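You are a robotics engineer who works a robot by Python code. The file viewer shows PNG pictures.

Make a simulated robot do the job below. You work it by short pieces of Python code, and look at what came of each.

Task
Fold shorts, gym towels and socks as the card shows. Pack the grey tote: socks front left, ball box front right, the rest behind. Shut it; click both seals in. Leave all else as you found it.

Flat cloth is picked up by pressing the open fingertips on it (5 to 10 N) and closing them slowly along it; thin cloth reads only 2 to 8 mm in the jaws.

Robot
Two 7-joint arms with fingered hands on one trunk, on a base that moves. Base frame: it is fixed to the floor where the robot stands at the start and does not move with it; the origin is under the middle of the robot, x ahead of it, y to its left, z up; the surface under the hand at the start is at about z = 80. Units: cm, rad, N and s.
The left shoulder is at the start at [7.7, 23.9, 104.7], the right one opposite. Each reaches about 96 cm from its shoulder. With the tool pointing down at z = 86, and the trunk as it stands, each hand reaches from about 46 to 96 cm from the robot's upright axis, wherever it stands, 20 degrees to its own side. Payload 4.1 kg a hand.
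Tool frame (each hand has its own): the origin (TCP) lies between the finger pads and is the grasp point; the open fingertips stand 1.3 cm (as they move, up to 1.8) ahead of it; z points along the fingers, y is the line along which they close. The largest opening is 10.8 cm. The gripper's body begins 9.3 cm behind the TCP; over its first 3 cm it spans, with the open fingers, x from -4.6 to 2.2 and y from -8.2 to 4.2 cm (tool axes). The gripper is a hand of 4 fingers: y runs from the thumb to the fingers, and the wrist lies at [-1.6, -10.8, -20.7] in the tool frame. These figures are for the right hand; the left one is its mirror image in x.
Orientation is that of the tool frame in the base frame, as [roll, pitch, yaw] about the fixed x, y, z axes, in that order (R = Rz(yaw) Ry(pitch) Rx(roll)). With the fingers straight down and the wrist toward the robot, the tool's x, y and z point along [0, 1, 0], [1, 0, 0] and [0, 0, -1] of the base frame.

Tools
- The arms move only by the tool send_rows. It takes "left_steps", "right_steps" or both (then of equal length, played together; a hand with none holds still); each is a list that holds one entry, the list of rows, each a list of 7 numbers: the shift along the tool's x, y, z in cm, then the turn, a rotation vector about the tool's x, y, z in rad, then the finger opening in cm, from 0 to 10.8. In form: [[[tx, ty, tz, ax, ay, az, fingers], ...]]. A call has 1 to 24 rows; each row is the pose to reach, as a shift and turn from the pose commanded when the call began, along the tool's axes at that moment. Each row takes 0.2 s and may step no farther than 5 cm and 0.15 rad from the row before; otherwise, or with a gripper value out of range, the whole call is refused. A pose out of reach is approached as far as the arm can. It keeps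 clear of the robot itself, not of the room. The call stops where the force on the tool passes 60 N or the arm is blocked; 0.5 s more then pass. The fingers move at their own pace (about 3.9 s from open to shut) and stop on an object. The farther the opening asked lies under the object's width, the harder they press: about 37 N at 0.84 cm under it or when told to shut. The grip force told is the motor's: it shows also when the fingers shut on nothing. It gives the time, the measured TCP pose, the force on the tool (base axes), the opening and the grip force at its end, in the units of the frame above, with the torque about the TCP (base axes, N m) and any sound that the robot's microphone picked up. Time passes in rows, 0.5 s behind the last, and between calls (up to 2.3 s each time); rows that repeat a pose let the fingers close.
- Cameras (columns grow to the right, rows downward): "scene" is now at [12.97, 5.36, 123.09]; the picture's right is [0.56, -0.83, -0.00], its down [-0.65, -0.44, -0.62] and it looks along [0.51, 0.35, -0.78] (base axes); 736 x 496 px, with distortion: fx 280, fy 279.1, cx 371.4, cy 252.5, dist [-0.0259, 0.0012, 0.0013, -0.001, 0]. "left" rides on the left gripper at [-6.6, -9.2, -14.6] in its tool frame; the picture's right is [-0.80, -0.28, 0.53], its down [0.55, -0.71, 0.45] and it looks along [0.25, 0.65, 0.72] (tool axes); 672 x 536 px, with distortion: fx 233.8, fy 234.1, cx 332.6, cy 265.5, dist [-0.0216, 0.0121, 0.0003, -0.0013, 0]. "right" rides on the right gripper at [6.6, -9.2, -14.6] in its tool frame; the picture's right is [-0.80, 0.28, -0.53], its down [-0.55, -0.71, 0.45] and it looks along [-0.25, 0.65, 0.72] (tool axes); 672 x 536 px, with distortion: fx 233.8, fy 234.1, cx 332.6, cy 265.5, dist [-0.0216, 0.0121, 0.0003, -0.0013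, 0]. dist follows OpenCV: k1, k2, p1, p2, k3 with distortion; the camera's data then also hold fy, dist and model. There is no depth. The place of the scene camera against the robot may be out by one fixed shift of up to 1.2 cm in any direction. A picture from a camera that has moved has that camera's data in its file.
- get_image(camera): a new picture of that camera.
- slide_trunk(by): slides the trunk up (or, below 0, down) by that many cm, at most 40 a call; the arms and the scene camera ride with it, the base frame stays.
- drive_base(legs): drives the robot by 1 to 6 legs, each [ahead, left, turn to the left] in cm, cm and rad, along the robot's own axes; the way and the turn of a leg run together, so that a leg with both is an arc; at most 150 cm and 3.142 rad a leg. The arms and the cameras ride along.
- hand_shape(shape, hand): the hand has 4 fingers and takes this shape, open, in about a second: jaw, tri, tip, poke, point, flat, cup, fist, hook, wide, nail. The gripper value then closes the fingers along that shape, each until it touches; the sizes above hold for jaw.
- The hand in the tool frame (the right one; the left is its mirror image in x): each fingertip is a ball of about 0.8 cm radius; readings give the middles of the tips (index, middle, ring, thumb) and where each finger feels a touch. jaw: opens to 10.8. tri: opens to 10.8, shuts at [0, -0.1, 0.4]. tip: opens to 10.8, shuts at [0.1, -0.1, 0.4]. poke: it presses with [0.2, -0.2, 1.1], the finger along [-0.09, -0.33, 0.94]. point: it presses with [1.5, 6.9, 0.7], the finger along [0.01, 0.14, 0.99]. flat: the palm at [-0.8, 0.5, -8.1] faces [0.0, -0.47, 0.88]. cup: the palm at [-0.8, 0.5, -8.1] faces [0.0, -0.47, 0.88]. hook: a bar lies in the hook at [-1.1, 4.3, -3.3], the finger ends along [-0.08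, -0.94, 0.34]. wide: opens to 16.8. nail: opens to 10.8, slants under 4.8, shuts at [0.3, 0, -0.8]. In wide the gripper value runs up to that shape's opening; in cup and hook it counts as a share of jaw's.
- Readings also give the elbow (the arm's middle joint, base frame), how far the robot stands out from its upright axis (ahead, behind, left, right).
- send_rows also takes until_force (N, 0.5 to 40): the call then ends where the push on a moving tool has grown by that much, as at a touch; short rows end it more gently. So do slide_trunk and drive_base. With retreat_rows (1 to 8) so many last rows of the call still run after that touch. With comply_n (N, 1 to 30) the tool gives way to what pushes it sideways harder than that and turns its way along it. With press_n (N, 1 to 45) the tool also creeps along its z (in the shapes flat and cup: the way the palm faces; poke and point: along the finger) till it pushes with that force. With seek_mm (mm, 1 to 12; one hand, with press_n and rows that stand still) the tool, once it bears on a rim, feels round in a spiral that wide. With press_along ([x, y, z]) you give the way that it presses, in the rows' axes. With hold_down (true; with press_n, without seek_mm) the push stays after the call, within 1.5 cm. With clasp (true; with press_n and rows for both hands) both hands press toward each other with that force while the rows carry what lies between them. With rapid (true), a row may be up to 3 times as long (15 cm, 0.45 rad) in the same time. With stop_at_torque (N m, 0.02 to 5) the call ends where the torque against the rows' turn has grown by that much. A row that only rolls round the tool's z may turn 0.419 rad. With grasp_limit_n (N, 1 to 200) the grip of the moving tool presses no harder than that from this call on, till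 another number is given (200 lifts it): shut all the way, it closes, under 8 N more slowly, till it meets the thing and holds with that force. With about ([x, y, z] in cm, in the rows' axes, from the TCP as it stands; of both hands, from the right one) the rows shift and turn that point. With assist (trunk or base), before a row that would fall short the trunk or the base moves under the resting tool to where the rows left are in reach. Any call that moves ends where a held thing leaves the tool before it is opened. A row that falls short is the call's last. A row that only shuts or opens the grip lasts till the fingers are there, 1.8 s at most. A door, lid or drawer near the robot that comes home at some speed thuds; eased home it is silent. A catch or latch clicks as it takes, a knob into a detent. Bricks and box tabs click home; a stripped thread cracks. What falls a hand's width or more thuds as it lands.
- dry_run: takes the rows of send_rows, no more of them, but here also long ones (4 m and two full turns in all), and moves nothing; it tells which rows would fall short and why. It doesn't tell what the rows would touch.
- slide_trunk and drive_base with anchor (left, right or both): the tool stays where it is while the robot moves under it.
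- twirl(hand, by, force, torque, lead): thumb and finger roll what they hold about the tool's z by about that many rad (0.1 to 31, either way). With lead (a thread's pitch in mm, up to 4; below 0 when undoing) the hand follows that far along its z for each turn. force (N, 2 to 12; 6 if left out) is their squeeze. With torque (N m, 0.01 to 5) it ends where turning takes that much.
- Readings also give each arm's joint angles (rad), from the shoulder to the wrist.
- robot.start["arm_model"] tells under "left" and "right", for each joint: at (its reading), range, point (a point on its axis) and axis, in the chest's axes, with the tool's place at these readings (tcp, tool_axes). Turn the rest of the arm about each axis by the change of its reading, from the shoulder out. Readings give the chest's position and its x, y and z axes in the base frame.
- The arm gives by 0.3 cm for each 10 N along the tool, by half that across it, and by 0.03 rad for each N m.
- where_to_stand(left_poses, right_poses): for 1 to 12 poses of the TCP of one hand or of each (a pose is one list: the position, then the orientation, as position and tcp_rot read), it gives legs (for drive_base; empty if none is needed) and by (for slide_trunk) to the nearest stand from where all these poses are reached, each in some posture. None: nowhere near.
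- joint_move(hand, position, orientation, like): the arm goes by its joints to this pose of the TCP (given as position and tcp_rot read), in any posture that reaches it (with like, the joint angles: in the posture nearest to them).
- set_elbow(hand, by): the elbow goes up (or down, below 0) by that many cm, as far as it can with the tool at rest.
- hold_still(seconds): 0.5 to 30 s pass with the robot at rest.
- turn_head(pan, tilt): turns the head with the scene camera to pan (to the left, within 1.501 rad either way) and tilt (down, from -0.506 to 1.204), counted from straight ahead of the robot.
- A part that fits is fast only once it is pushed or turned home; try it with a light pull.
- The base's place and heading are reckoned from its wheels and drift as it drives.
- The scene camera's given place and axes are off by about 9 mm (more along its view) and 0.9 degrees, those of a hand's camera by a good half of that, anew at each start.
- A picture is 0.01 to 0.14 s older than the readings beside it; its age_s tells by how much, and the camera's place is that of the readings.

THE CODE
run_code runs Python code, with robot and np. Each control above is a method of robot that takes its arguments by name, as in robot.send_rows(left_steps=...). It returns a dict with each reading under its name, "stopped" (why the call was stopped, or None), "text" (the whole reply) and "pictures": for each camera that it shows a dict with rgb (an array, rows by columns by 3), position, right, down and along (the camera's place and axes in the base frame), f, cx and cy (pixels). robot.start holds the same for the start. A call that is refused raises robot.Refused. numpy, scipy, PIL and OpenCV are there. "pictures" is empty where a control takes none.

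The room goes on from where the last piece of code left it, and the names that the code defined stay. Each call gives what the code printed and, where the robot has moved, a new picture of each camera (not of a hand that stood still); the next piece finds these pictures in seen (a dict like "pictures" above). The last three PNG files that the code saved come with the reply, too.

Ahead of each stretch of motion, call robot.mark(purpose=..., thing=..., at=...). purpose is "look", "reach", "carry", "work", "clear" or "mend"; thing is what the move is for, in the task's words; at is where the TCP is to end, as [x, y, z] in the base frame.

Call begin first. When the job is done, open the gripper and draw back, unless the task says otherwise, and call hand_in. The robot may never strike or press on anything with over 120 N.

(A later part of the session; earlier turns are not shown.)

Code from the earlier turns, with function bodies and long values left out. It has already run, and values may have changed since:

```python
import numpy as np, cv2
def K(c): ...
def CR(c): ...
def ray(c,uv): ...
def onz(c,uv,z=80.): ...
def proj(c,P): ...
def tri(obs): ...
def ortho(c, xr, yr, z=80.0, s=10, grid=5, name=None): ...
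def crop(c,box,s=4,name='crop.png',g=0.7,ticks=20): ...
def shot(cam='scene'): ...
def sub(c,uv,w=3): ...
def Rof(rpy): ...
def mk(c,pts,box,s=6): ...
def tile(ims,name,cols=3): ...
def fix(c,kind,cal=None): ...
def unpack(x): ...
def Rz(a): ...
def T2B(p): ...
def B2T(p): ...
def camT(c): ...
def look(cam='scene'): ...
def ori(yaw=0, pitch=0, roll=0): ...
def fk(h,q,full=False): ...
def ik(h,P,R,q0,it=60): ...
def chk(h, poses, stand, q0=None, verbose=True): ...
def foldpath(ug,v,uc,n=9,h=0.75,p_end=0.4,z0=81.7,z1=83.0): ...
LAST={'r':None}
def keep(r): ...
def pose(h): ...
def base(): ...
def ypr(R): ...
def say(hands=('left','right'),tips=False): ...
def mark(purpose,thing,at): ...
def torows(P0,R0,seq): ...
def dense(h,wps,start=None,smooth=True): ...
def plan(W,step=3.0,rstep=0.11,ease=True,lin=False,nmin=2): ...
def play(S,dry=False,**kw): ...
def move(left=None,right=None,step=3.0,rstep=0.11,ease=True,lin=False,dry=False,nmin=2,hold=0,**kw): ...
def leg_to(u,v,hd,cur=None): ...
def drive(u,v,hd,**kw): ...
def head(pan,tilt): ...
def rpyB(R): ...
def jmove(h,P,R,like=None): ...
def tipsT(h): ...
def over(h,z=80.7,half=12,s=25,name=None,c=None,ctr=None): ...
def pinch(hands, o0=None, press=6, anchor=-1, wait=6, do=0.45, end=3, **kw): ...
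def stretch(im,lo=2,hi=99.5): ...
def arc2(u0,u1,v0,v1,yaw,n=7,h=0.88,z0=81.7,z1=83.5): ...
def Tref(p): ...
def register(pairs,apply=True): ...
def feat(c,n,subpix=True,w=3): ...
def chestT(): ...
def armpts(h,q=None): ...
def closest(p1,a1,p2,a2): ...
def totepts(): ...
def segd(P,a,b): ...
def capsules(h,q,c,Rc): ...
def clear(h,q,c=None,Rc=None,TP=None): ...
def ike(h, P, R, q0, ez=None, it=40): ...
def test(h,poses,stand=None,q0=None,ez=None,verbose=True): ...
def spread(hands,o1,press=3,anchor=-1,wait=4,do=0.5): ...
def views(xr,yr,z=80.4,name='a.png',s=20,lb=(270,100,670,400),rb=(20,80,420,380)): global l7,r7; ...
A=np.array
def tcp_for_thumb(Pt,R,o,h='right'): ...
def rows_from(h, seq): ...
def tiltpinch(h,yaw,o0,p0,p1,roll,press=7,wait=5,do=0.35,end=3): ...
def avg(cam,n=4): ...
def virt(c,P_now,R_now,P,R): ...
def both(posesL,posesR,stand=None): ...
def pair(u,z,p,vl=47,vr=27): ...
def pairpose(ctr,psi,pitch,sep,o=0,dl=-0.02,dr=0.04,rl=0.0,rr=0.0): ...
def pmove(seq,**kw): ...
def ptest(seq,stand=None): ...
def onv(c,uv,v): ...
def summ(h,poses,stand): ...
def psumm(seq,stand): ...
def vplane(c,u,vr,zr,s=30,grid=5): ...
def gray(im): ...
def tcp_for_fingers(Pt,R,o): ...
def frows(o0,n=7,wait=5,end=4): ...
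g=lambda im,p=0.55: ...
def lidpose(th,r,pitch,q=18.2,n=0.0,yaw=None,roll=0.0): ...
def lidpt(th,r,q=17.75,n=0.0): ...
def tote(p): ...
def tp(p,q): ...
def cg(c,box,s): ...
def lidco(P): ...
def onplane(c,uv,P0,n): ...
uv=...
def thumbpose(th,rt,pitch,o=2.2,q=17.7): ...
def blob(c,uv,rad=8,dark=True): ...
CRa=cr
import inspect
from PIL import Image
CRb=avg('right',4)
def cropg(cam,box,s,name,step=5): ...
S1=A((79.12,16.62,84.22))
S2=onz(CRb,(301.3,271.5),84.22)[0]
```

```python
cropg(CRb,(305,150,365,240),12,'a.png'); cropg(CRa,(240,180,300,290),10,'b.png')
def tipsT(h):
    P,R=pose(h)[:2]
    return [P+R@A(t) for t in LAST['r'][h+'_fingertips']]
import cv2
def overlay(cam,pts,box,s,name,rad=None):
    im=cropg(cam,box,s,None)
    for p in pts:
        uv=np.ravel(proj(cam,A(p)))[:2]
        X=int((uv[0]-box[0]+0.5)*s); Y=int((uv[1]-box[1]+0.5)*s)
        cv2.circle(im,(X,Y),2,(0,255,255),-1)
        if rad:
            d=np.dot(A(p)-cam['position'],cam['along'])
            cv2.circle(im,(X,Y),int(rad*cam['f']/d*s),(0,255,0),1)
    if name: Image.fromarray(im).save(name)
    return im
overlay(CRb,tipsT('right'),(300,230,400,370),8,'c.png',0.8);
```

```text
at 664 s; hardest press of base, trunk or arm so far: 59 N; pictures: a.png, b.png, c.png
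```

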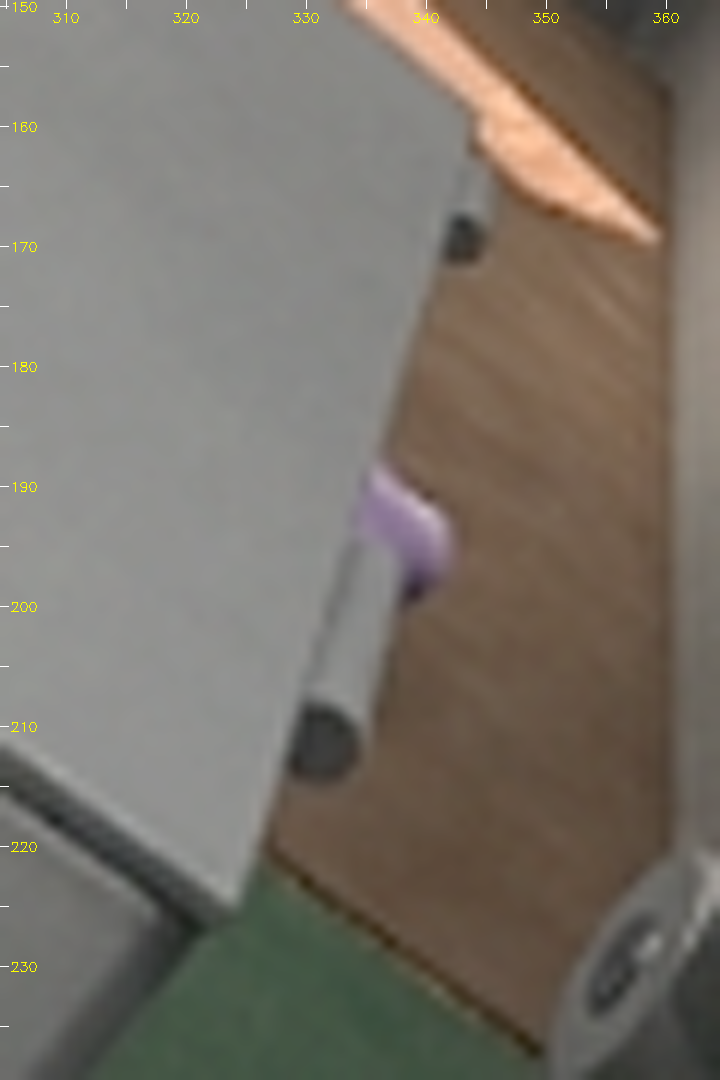

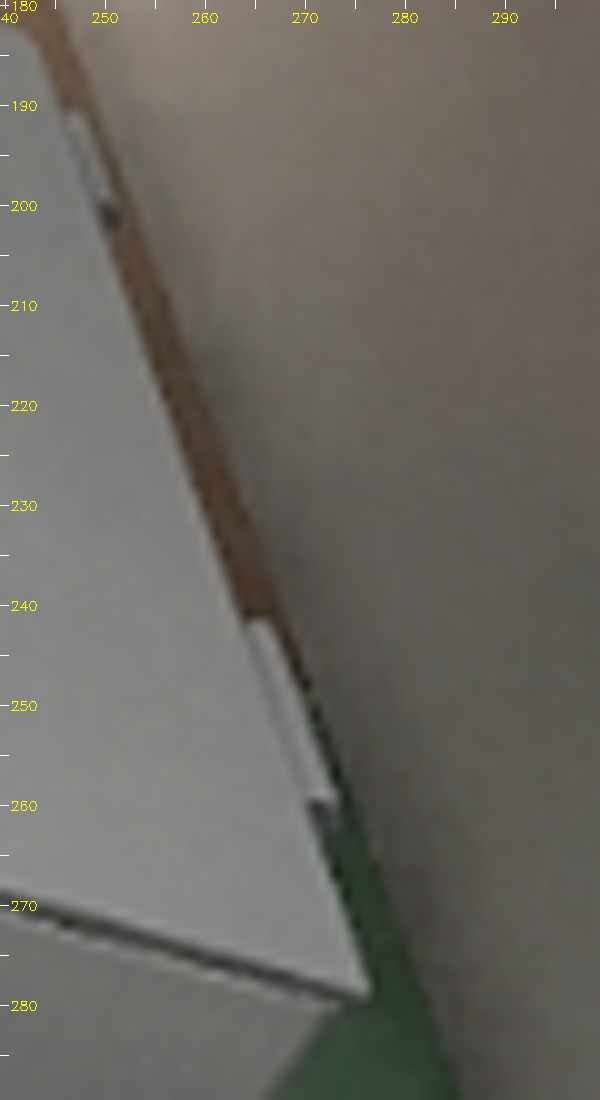

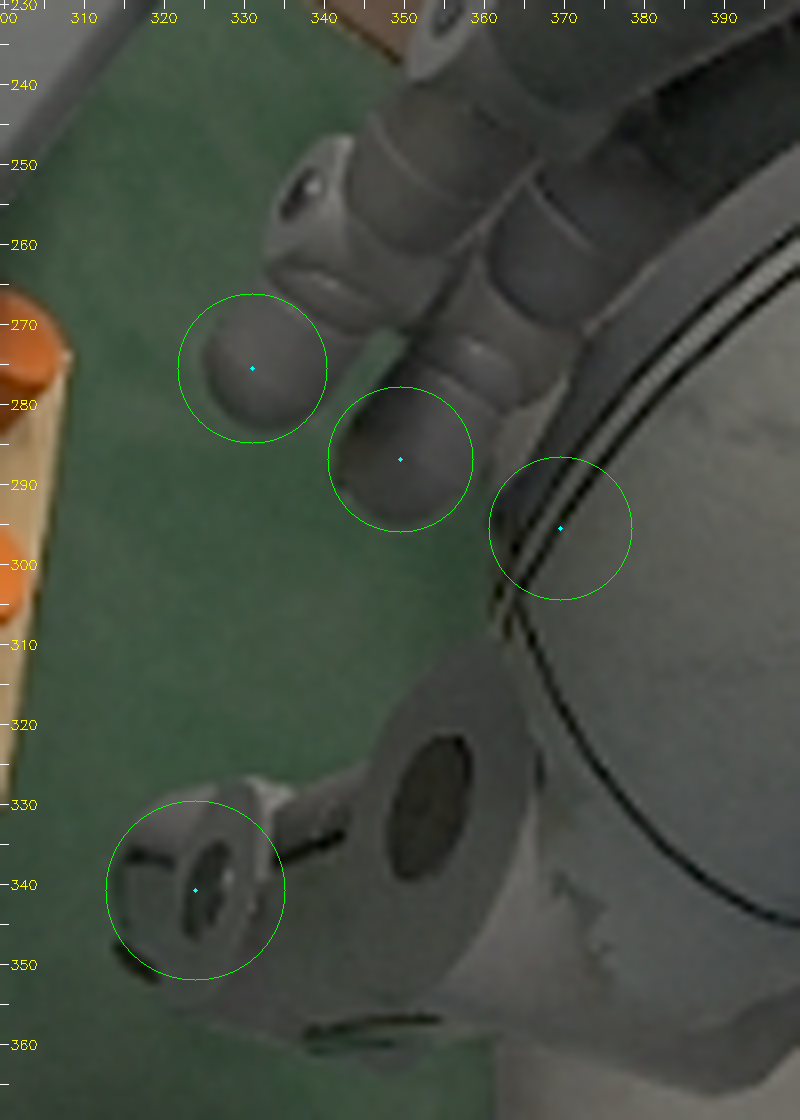

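```python
print('hinge end',tri([(CRa,(271.4,261)),(CRb,(331.5,211.5))]), tri([(CRa,(250.3,201)),(CRb,(343,169.5))]))
Rs1=ori(1.52,0.05,0.13)
mark('reach','first seal',(79.15,16.6,83.85))
move(right=[(A((79.3,12.5,87.5)),ori(1.52,0.12,0.13),4),(A((79.2,16.5,86.4)),Rs1,4)],step=1.6,rstep=0.06)
say(tips=True)
CRc=avg('right',4)
overlay(CRc,[S1,S2]+tipsT('right'),(260,230,400,380),7,'c.png');
```

```text
hinge end (array([76.57, 19.62, 95.13]), [0.01163096722394614, 0.011630967223959258]) (array([77.75, 41.39, 95.11]), [0.06610297329580815, 0.06610297329579824])
t 667.2 stopped None base [  1.92  26.84  -0.01 117.34]
  left [ 66.46  57.47 114.02] ypr [-0.58  0.55 -0.  ] open 2.86 grip 0.0 F [-0.2 -3.  -2.1] q [ 1.47  1.73 -1.55  2.18  0.9  -0.17  0.88] elb [ 20.  86. 130.]
    tips [[-0.95, 2.19, 0.33], [1.03, 2.24, 0.4], [2.77, 2.31, 0.02], [0.12, -2.42, 0.34]]
  right [79.34 12.67 87.45] ypr [1.52 0.12 0.12] open 3.93 grip 0.2 F [1.3 0.1 0.8] q [ 1.44  0.42 -2.57  0.33  0.51  1.39  1.34] elb [ 49.  -2. 113.]
    tips [[0.95, 2.74, 0.51], [-0.97, 2.72, 0.39], [-2.89, 2.82, -0.02], [-0.21, -2.79, 0.29]]
  >> right hand out of reach, approached as far as the arm can: row 6 (row 6: joint 3 at its end (1 is at the shoulder); short by 0.7 cm and 0.017 rad)
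  >> right joints allow a turn about the tool's z of: [1.222, 0.0]
  >> hardest press of base, trunk or arm so far: 59 N
  >> stops so far: 2
at 667 s; hardest press of base, trunk or arm so far: 59 N; pictures: scene, right, c.png
```

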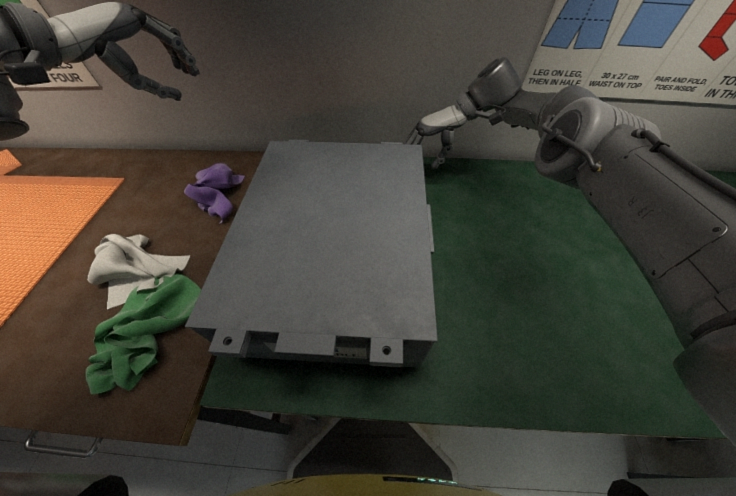

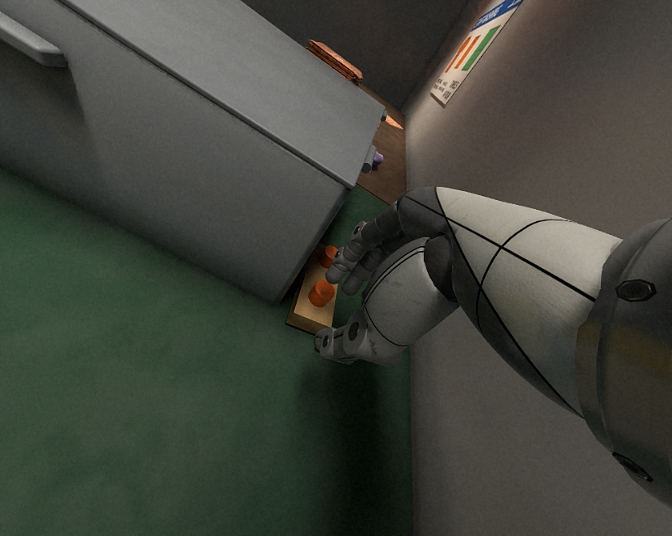

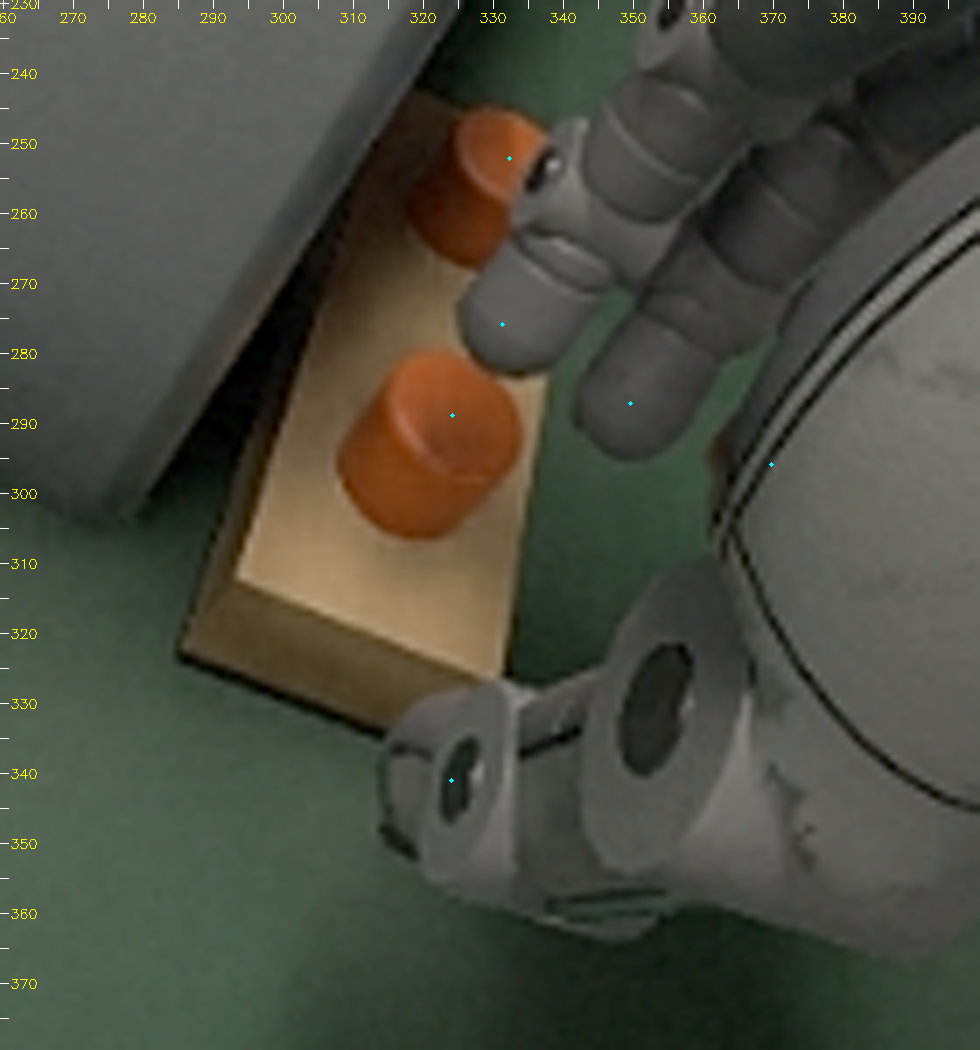

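```python
am=robot.start['arm_model']
for h in ('left','right'):
    print(h,[j['range'] for j in am[h]['joints']] if 'joints' in am[h] else am[h])
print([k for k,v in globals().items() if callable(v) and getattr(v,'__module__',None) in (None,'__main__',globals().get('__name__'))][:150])
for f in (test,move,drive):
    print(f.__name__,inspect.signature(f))
```

```text
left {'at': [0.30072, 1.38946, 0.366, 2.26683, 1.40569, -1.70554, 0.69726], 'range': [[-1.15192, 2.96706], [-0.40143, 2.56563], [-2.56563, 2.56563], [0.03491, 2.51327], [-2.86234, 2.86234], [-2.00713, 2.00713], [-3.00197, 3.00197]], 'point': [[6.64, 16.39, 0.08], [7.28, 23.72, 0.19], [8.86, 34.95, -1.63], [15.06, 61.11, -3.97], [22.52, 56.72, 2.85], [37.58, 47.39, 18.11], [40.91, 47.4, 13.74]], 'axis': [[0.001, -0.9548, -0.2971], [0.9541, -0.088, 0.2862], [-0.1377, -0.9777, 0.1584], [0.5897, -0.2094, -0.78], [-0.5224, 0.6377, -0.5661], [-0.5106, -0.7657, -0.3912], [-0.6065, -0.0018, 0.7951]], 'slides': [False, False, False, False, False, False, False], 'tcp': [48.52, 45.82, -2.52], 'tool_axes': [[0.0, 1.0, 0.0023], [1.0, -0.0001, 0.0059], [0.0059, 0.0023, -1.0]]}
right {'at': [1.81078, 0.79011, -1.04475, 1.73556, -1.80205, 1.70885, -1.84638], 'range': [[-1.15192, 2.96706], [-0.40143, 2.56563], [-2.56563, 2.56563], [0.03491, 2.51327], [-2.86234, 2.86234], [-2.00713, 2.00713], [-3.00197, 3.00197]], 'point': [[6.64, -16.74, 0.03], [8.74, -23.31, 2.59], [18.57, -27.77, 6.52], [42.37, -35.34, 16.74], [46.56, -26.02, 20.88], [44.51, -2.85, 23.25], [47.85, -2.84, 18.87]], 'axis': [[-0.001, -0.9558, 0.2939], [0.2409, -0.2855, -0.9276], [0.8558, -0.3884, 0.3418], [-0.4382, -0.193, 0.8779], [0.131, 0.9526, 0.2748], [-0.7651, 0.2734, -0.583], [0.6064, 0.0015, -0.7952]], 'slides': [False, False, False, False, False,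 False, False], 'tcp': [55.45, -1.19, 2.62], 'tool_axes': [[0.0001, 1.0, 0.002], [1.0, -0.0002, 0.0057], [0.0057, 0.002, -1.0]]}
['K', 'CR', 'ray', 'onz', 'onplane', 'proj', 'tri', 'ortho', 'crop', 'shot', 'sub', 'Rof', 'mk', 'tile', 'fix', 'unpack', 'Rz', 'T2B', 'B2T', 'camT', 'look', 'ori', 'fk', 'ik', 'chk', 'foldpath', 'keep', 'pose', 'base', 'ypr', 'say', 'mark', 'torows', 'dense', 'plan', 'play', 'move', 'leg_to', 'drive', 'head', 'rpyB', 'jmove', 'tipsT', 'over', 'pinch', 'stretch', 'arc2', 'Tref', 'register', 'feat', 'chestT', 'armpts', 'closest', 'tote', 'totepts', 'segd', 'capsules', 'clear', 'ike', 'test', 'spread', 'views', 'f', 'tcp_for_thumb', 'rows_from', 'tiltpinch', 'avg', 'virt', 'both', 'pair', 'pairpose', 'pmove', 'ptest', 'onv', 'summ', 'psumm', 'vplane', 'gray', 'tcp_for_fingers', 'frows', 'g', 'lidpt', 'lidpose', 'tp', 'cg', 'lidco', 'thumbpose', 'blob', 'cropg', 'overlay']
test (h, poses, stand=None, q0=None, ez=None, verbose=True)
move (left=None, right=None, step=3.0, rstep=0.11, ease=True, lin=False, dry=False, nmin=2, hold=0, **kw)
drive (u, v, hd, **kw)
at 667 s; hardest press of base, trunk or arm so far: 59 N; pictures: none, as the robot has not moved
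```

```python
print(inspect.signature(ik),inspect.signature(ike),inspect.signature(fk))
pr=[(A((79.2,16.5,86.4)),Rs1),(A((79.15,16.6,83.85)),Rs1)]
move(right=[(p,R,4) for p,R in pr],dry=True)
for stnd in [(1.92,26.84,-0.01,117.35),(3.5,26.8,0.0,117.35),(3,26.8,0.15,117.35),(2.5,26.8,0.25,117.35)]:
    print(stnd); test('right',pr,stand=stnd,q0=A([1.173, 0.618, -0.888, 0.492, -0.967, 1.421, 1.538]))
Rs2=ori(-1.6,0.05,-0.15)
pl=[(A((81,25,99)),ori(-1.5,0.2,-0.1)),(A((79.5,22.3,90)),Rs2),(A((78.95,22.25,83.85)),Rs2)]
for stnd in [(3,26.8,-0.15,117.35),(3,26.8,-0.3,117.35),(3,26.8,-0.4,117.35),(3,24,-0.3,117.35)]:
    print(stnd); test('left',pl,stand=stnd)
```

```text
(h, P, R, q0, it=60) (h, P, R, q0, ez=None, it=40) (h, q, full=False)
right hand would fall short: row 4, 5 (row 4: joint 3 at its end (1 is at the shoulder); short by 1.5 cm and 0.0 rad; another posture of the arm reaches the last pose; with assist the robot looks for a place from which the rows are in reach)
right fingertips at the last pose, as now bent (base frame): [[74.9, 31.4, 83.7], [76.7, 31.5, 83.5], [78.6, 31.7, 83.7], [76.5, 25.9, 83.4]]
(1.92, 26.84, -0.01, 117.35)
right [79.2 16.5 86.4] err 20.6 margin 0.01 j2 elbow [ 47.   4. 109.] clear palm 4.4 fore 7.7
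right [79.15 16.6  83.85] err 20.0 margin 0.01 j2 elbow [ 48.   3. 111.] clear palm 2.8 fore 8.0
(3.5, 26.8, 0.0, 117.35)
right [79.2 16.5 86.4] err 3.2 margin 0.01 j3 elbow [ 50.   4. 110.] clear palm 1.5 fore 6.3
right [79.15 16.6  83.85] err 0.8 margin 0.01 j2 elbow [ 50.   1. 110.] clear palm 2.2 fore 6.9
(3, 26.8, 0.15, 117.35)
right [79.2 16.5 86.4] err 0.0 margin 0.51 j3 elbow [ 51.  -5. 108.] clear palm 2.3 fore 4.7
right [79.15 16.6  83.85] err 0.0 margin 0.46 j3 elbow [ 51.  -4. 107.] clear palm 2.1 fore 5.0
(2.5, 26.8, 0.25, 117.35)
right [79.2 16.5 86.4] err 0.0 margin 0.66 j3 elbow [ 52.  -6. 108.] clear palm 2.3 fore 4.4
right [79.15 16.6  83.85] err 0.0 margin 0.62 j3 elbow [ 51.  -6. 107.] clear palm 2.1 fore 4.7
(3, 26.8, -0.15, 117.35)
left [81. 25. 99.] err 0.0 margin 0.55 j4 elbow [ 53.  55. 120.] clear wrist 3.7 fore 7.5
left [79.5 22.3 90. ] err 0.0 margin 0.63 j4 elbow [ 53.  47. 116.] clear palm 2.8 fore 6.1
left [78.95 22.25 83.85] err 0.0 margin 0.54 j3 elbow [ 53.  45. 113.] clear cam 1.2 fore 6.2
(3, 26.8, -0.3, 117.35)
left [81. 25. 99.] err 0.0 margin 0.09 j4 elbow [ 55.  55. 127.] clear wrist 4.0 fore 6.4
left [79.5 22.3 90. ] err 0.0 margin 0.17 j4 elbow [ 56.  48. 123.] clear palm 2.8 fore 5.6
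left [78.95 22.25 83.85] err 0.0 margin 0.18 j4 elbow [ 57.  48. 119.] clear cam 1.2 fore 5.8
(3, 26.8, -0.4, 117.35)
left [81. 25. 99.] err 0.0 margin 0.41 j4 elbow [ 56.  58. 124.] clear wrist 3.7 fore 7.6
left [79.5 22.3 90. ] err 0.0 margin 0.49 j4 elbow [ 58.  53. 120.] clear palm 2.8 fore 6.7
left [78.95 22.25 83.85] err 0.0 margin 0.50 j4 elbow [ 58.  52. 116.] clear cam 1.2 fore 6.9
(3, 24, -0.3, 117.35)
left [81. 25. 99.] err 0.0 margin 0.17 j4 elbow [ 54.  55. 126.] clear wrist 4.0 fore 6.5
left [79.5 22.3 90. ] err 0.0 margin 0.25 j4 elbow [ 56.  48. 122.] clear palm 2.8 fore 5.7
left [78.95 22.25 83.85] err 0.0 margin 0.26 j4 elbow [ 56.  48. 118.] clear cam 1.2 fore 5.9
at 667 s; hardest press of base, trunk or arm so far: 59 N; pictures: scene
```

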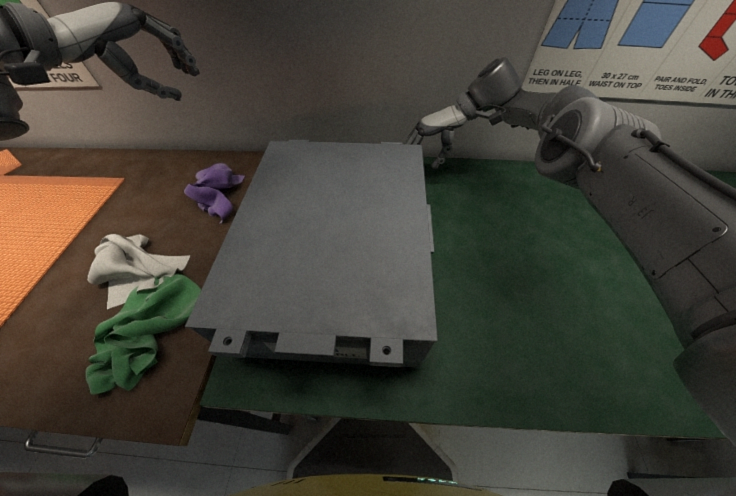

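```python
mark('reach','first seal',(79.3,12.7,87.5))
drive(3.0,26.8,0.15,anchor='right')
say()
move(right=[(p,R,4) for p,R in pr],dry=True)
CRd=avg('right',4)
overlay(CRd,[S1,S2]+tipsT('right'),(260,230,400,380),7,'c.png');
```

```text
t 669.2 stopped None base [  3.36  26.77   0.15 117.34]
  left [ 61.94  67.25 114.02] ypr [-0.42  0.55 -0.01] open 2.86 grip 0.0 F [ 0.4 -3.2 -1.2] q [ 1.47  1.73 -1.55  2.18  0.9  -0.17  0.88] elb [ 12.  88. 130.]
  right [79.14 12.8  87.5 ] ypr [1.52 0.12 0.12] open 3.93 grip 0.1 F [0.1 0.9 1.1] q [ 1.56  0.83 -2.41  0.96  0.31  1.05  1.24] elb [ 52.  -7. 122.]
  >> hardest press of base, trunk or arm so far: 59 N
  >> stops so far: 2
every row is in reach
right fingertips at the last pose, as now bent (base frame): [[75.0, 31.5, 83.7], [76.9, 31.6, 83.5], [78.7, 31.8, 83.7], [76.7, 26.0, 83.4]]
at 669 s; hardest press of base, trunk or arm so far: 59 N; pictures: scene, left, c.png
```

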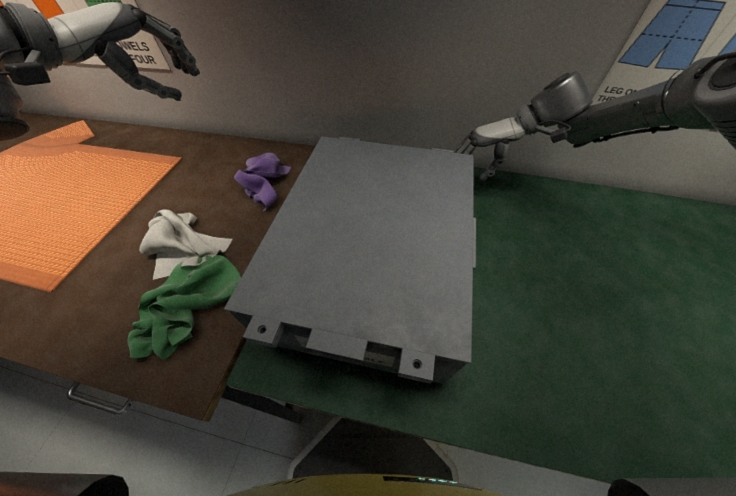

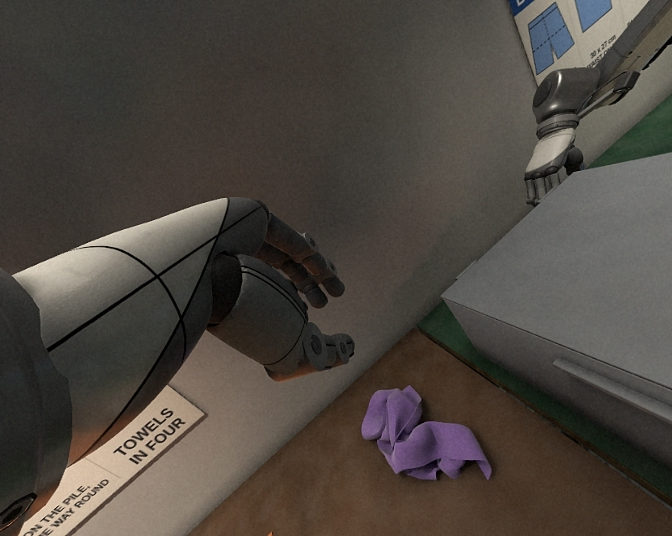

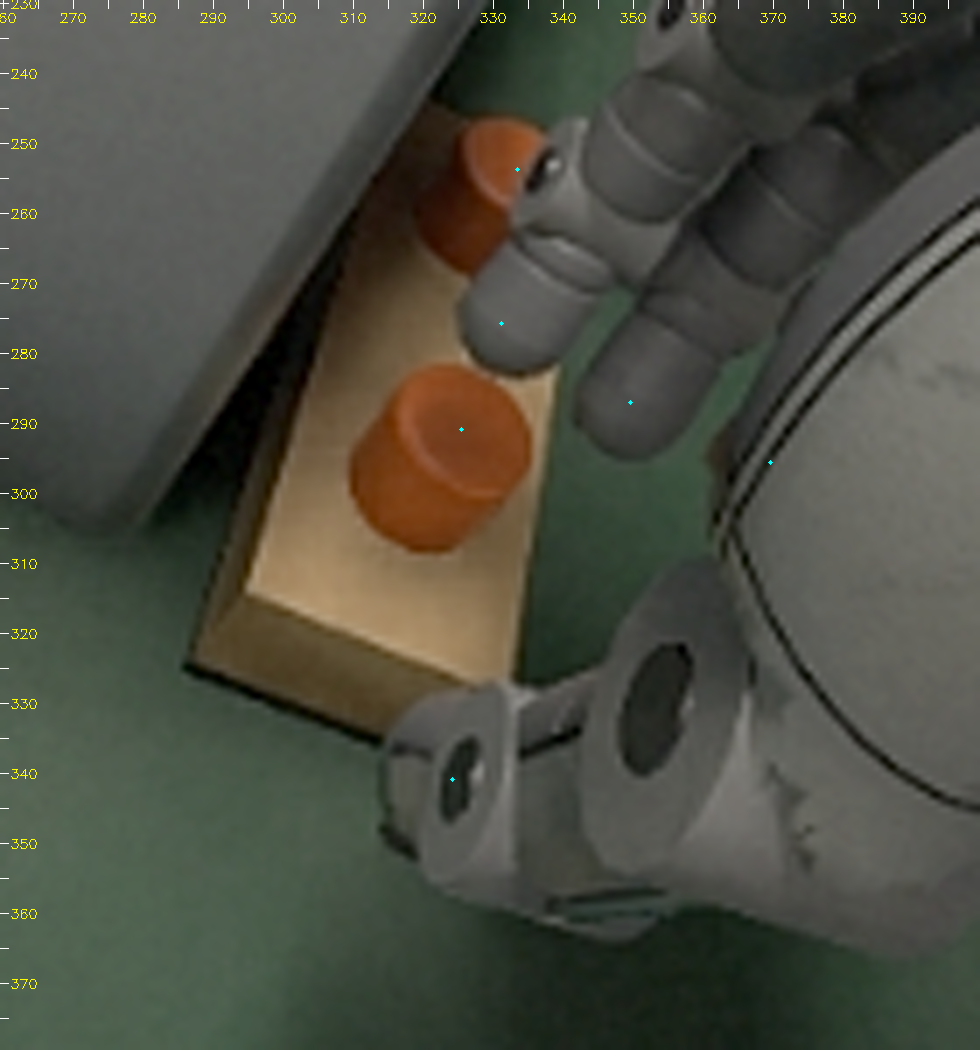

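```python
mark('reach','first seal',(79.2,16.6,83.85))
move(right=[(A((79.2,16.2,86.2)),Rs1,3.8),(A((79.2,16.62,85.3)),Rs1,3.6),(A((79.2,16.62,83.87)),Rs1,3.4)],step=1.0,rstep=0.05,until_force=7)
say(('right',),tips=True)
print([k for k in LAST['r'] if 'touch' in k])
CRe=avg('right',4)
overlay(CRe,[S1,S2,S1-A((0,0,1.77))]+tipsT('right'),(280,240,400,370),8,'c.png');
```

```text
t 672.3 stopped None base [  3.36  26.76   0.15 117.47]
  right [79.18 16.6  84.  ] ypr [1.52 0.05 0.13] open 3.54 grip 0.0 F [-0.4  0.4  3.3] q [ 1.43  0.76 -2.15  0.82  0.01  1.03  1.44] elb [ 53.  -5. 117.]
    tips [[0.87, 2.47, 0.41], [-1.0, 2.52, 0.46], [-2.83, 2.48, 0.02], [-0.16, -2.5, 0.27]]
  >> right_touch: [-, -, -, [-0.81, -2.75, 1.16]]
  >> right joints allow a turn about the tool's z of: [1.047, -0.349]
  >> hardest press of base, trunk or arm so far: 59 N
  >> stops so far: 2
['right_touch']
at 672 s; hardest press of base, trunk or arm so far: 59 N; pictures: scene, right, c.png
```

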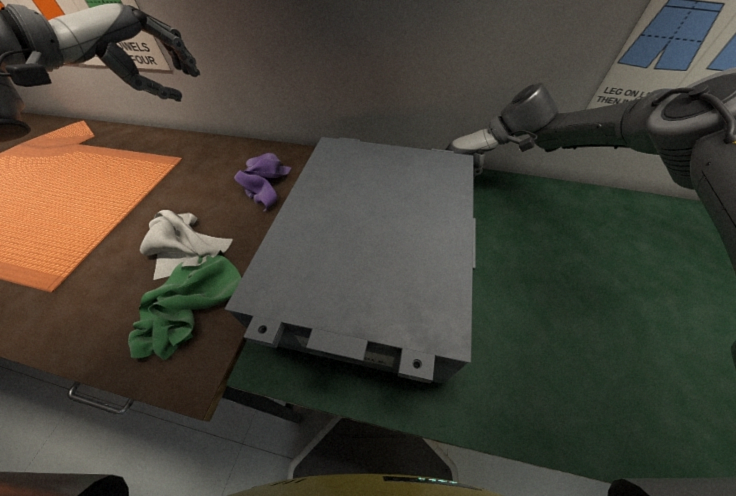

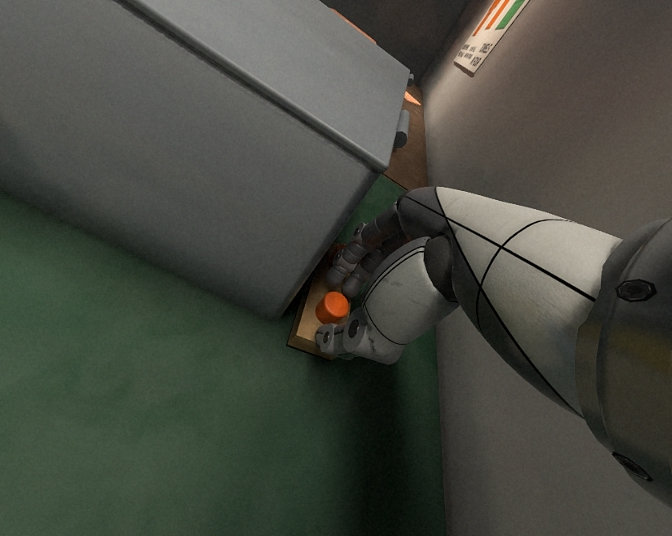

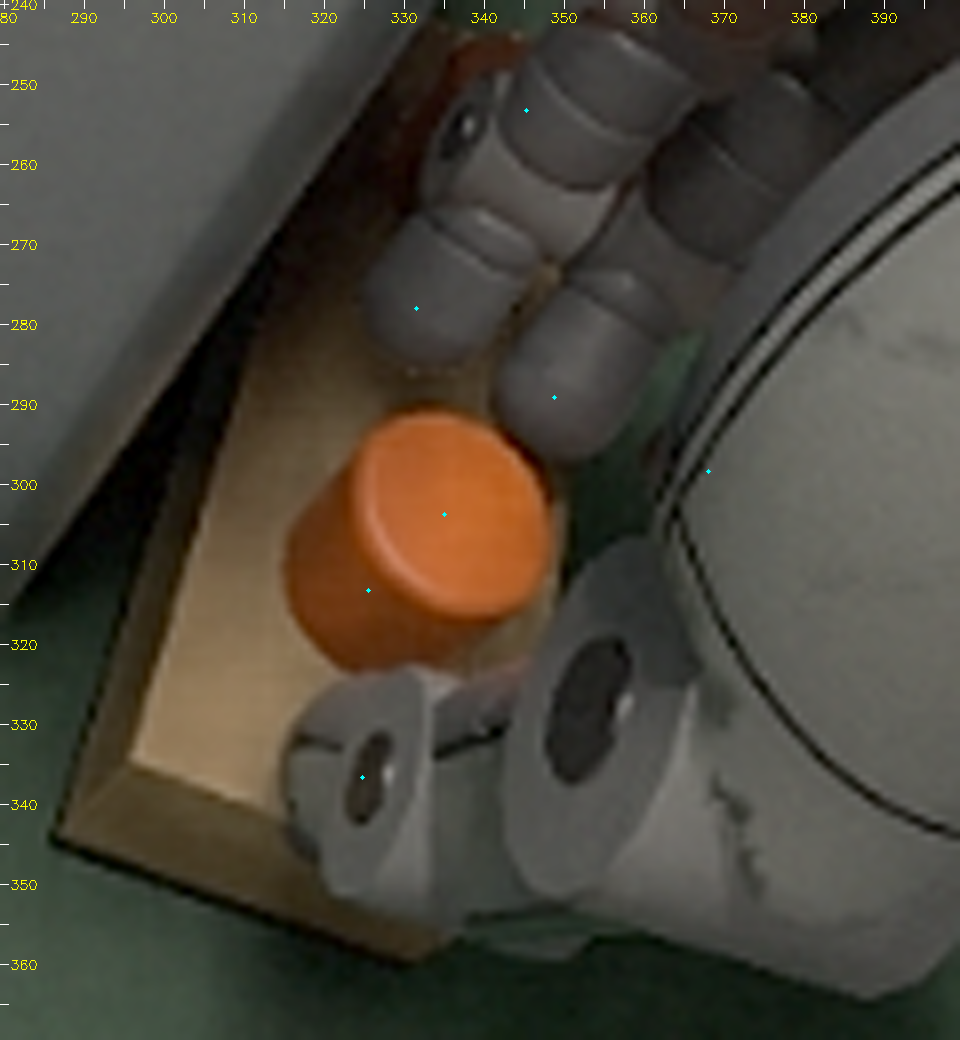

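```python
mark('reach','first seal',(79.2,16.62,84.15))
move(right=[(A((79.2,16.62,84.13)),Rs1,0.0)],hold=5,grasp_limit_n=22)
say(('right',),tips=True)
CRf=avg('right',4)
overlay(CRf,[S1,S2,S1-A((0,0,1.77))]+tipsT('right'),(280,240,400,370),8,'c.png');
```

```text
t 674.4 stopped None base [  3.36  26.76   0.15 117.46]
  right [79.22 16.65 84.  ] ypr [1.52 0.05 0.13] open 1.33 grip 15.3 F [-0.6  0.1  1. ] q [ 1.43  0.76 -2.15  0.82  0.01  1.03  1.44] elb [ 53.  -5. 117.]
    tips [[0.82, 1.49, 0.43], [-0.95, 1.26, 0.38], [-2.79, 0.79, 0.0], [0.04, -1.51, 0.31]]
  >> left_mean force: [0.56, -3.04, -0.4]
  >> right_mean force: [-0.55, -0.18, 1.21]
  >> right_touch: [[0.56, 1.06, 0.37], [-0.71, 0.96, 0.51], -, [0.03, -0.88, 0.25]]
  >> right joints allow a turn about the tool's z of: [1.047, -0.349]
  >> hardest press of base, trunk or arm so far: 59 N
  >> stops so far: 2
at 674 s; hardest press of base, trunk or arm so far: 59 N; pictures: scene, right, c.png
```

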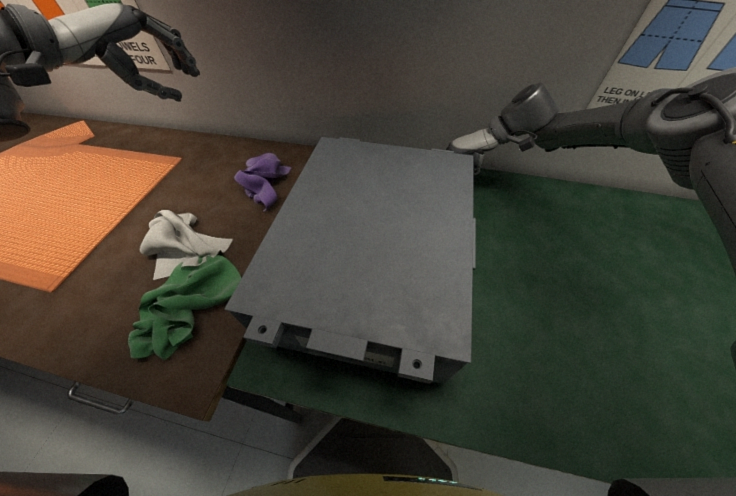

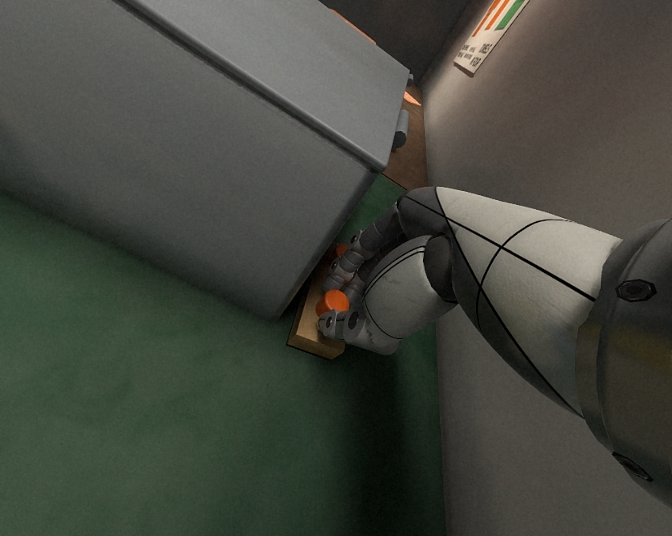

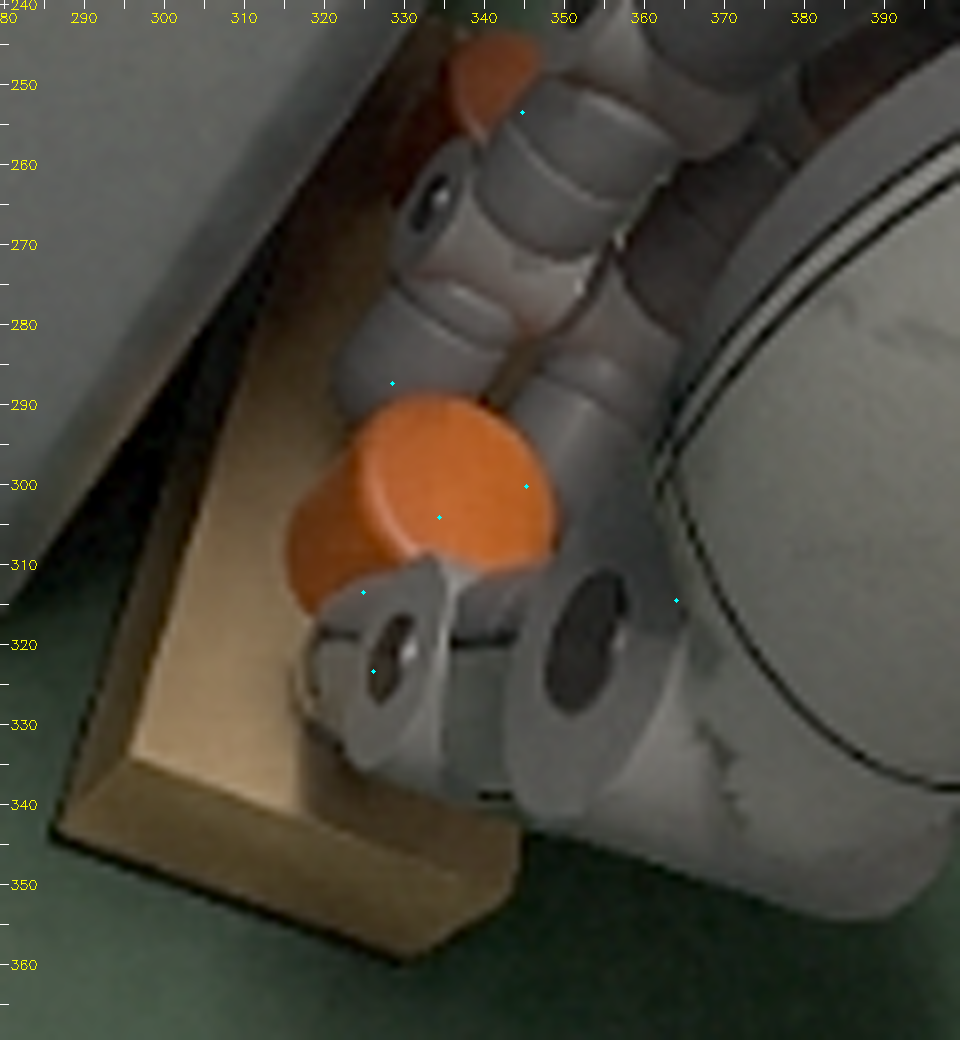

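```python
mark('carry','first seal',(79.3,16.65,87.6))
move(right=[(A((79.22,16.65,86.4)),Rs1,0.0),(A((79.35,16.5,87.6)),Rs1,0.0)],step=0.8,until_force=12)
say(('right',),tips=True)
CRg=avg('right',4)
overlay(CRg,[S1,S2,S1-A((0,0,1.77))]+tipsT('right'),(270,240,390,370),8,'c.png');
```

```text
t 676.5 stopped None base [  3.36  26.76   0.15 117.46]
  right [79.29 16.51 87.64] ypr [1.53 0.05 0.13] open 1.33 grip 15.3 F [ 1.3  2.1 -0.2] q [ 1.49  0.79 -2.15  0.86 -0.02  1.05  1.47] elb [ 53.  -6. 120.]
    tips [[0.82, 1.49, 0.43], [-0.95, 1.26, 0.38], [-2.79, 0.79, 0.0], [0.04, -1.51, 0.31]]
  >> right_touch: [[0.57, 1.1, 0.41], [-0.71, 0.92, 0.43], -, [-0.03, -1.03, 0.36]]
  >> right joints allow a turn about the tool's z of: [1.047, -0.349]
  >> hardest press of base, trunk or arm so far: 59 N
  >> stops so far: 2
at 677 s; hardest press of base, trunk or arm so far: 59 N; pictures: scene, right, c.png
```

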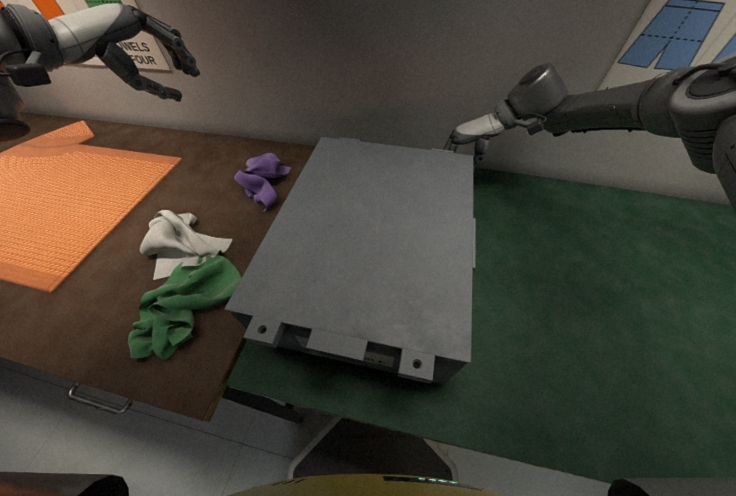

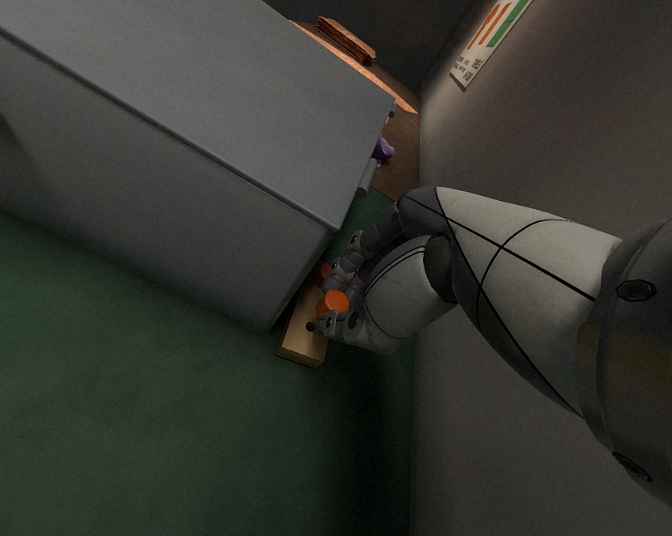

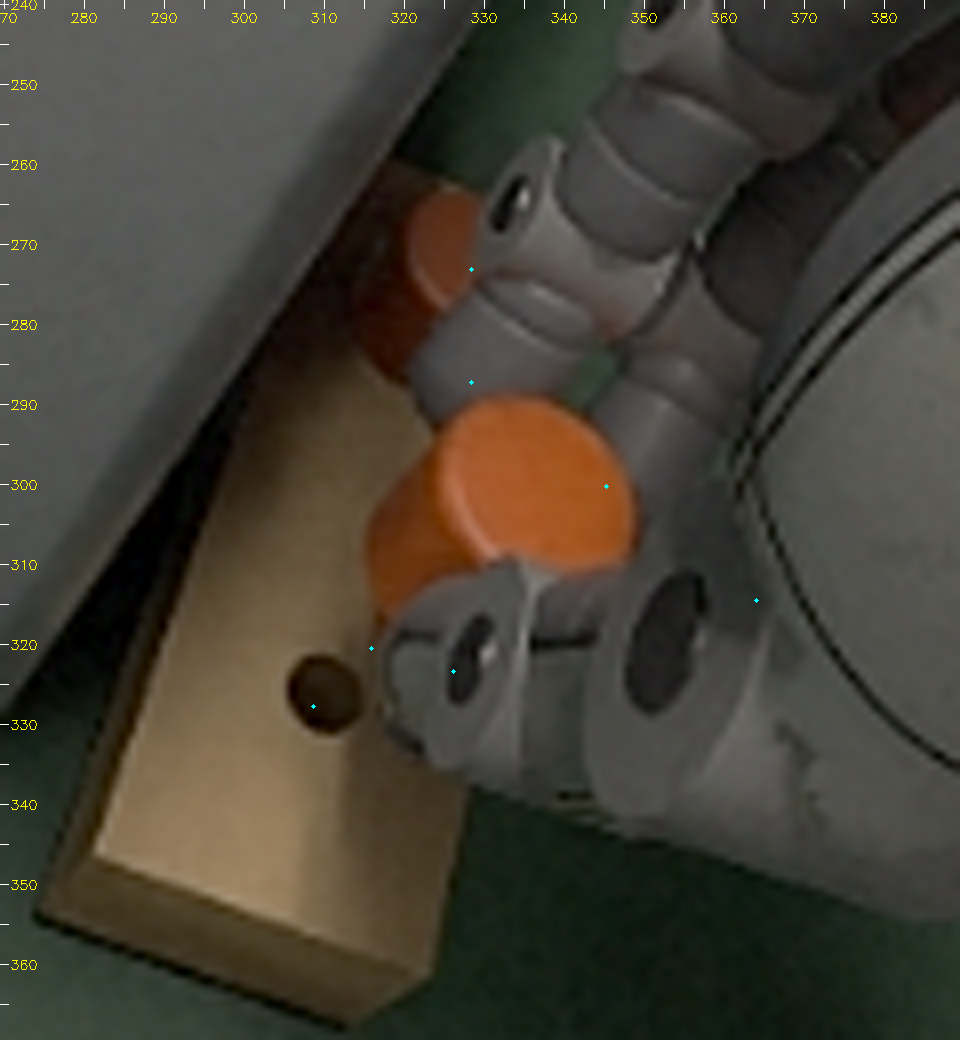

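```python
mark('carry','first seal',(62,3,103))
Lw=[(A((63.5,61,109)),ori(-1.0,0.35,0),4.0)]
Rw=[(A((79.5,10.5,89.5)),ori(1.5,0.1,0.11),0.0),(A((73,4,97)),ori(1.35,0.15,0.05),0.0),(A((62,4,103)),ori(1.25,0.15,0.0),0.0)]
move(left=Lw,right=Rw,dry=True)
move(left=Lw,right=Rw,step=2.6,rstep=0.09)
say(tips=True)
CS1=avg('scene',4); CL1=avg('left',3)
P_,R_=pose('right')[:2]
uv=np.ravel(proj(CS1,P_)).astype(int); cropg(CS1,(uv[0]-35,uv[1]-35,uv[0]+35,uv[1]+35),12,'a.png');
```

```text
Traceback (most recent call last):
  File "code257", line 5, in <module>
    move(left=Lw,right=Rw,dry=True)
    ~~~~^^^^^^^^^^^^^^^^^^^^^^^^^^^
AssertionError
at 677 s; hardest press of base, trunk or arm so far: 59 N; pictures: none, as the robot has not moved
```

```python
Lw=[(A((62.3,65.8,112.8)),ori(-0.56,0.5,0),3.3),(A((62.9,63.5,111)),ori(-0.78,0.42,0),3.7),(A((63.5,61,109)),ori(-1.0,0.35,0),4.0)]
move(left=Lw,right=Rw,dry=True)
move(left=Lw,right=Rw,step=2.6,rstep=0.09)
say(tips=True)
CS1=avg('scene',4); CL1=avg('left',3)
P_,R_=pose('right')[:2]
uv=np.ravel(proj(CS1,P_)).astype(int); cropg(CS1,(uv[0]-35,uv[1]-35,uv[0]+35,uv[1]+35),12,'a.png');
```

```text
every row is in reach
left fingertips at the last pose, as now bent (base frame): [[54.8, 67.9, 109.3], [56.2, 69.2, 109.3], [57.5, 70.4, 109.8], [52.6, 71.8, 107.9]]
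right fingertips at the last pose, as now bent (base frame): [[60.9, 15.3, 102.9], [62.6, 14.8, 102.8], [64.3, 14.0, 103.1], [61.2, 12.2, 102.5]]
t 680.6 stopped None base [  3.36  26.76   0.15 117.33]
  left [ 63.53  61.   109.  ] ypr [-1.    0.35 -0.  ] open 3.87 grip 0.1 F [-0.6 -2.8 -0.2] q [ 1.53  1.44 -1.38  1.8   2.46 -0.7  -0.79] elb [ 23.  86. 129.]
    tips [[-0.87, 2.64, 0.43], [0.93, 2.78, 0.45], [2.77, 2.8, 0.08], [0.21, -2.81, 0.29]]
  right [ 62.07   4.   103.  ] ypr [1.25 0.14 0.01] open 1.22 grip 22.0 F [-0.4  1.1  0. ] q [ 1.84  1.64 -2.17  1.87 -0.44  0.64  1.84] elb [ 32. -27. 132.]
    tips [[0.86, 1.49, 0.32], [-0.88, 1.24, 0.44], [-2.79, 0.79, 0.0], [0.04, -1.51, 0.31]]
  >> right_touch: [[0.57, 1.02, 0.41], [-0.66, 0.92, 0.47], -, [0.01, -0.91, 0.32]]
  >> left joints allow a turn about the tool's z of: [2.793, -0.349]
  >> right joints allow a turn about the tool's z of: [0.524, -5.411]
  >> hardest press of base, trunk or arm so far: 59 N
  >> stops so far: 2
at 681 s; hardest press of base, trunk or arm so far: 59 N; pictures: scene, right, left, a.png
```

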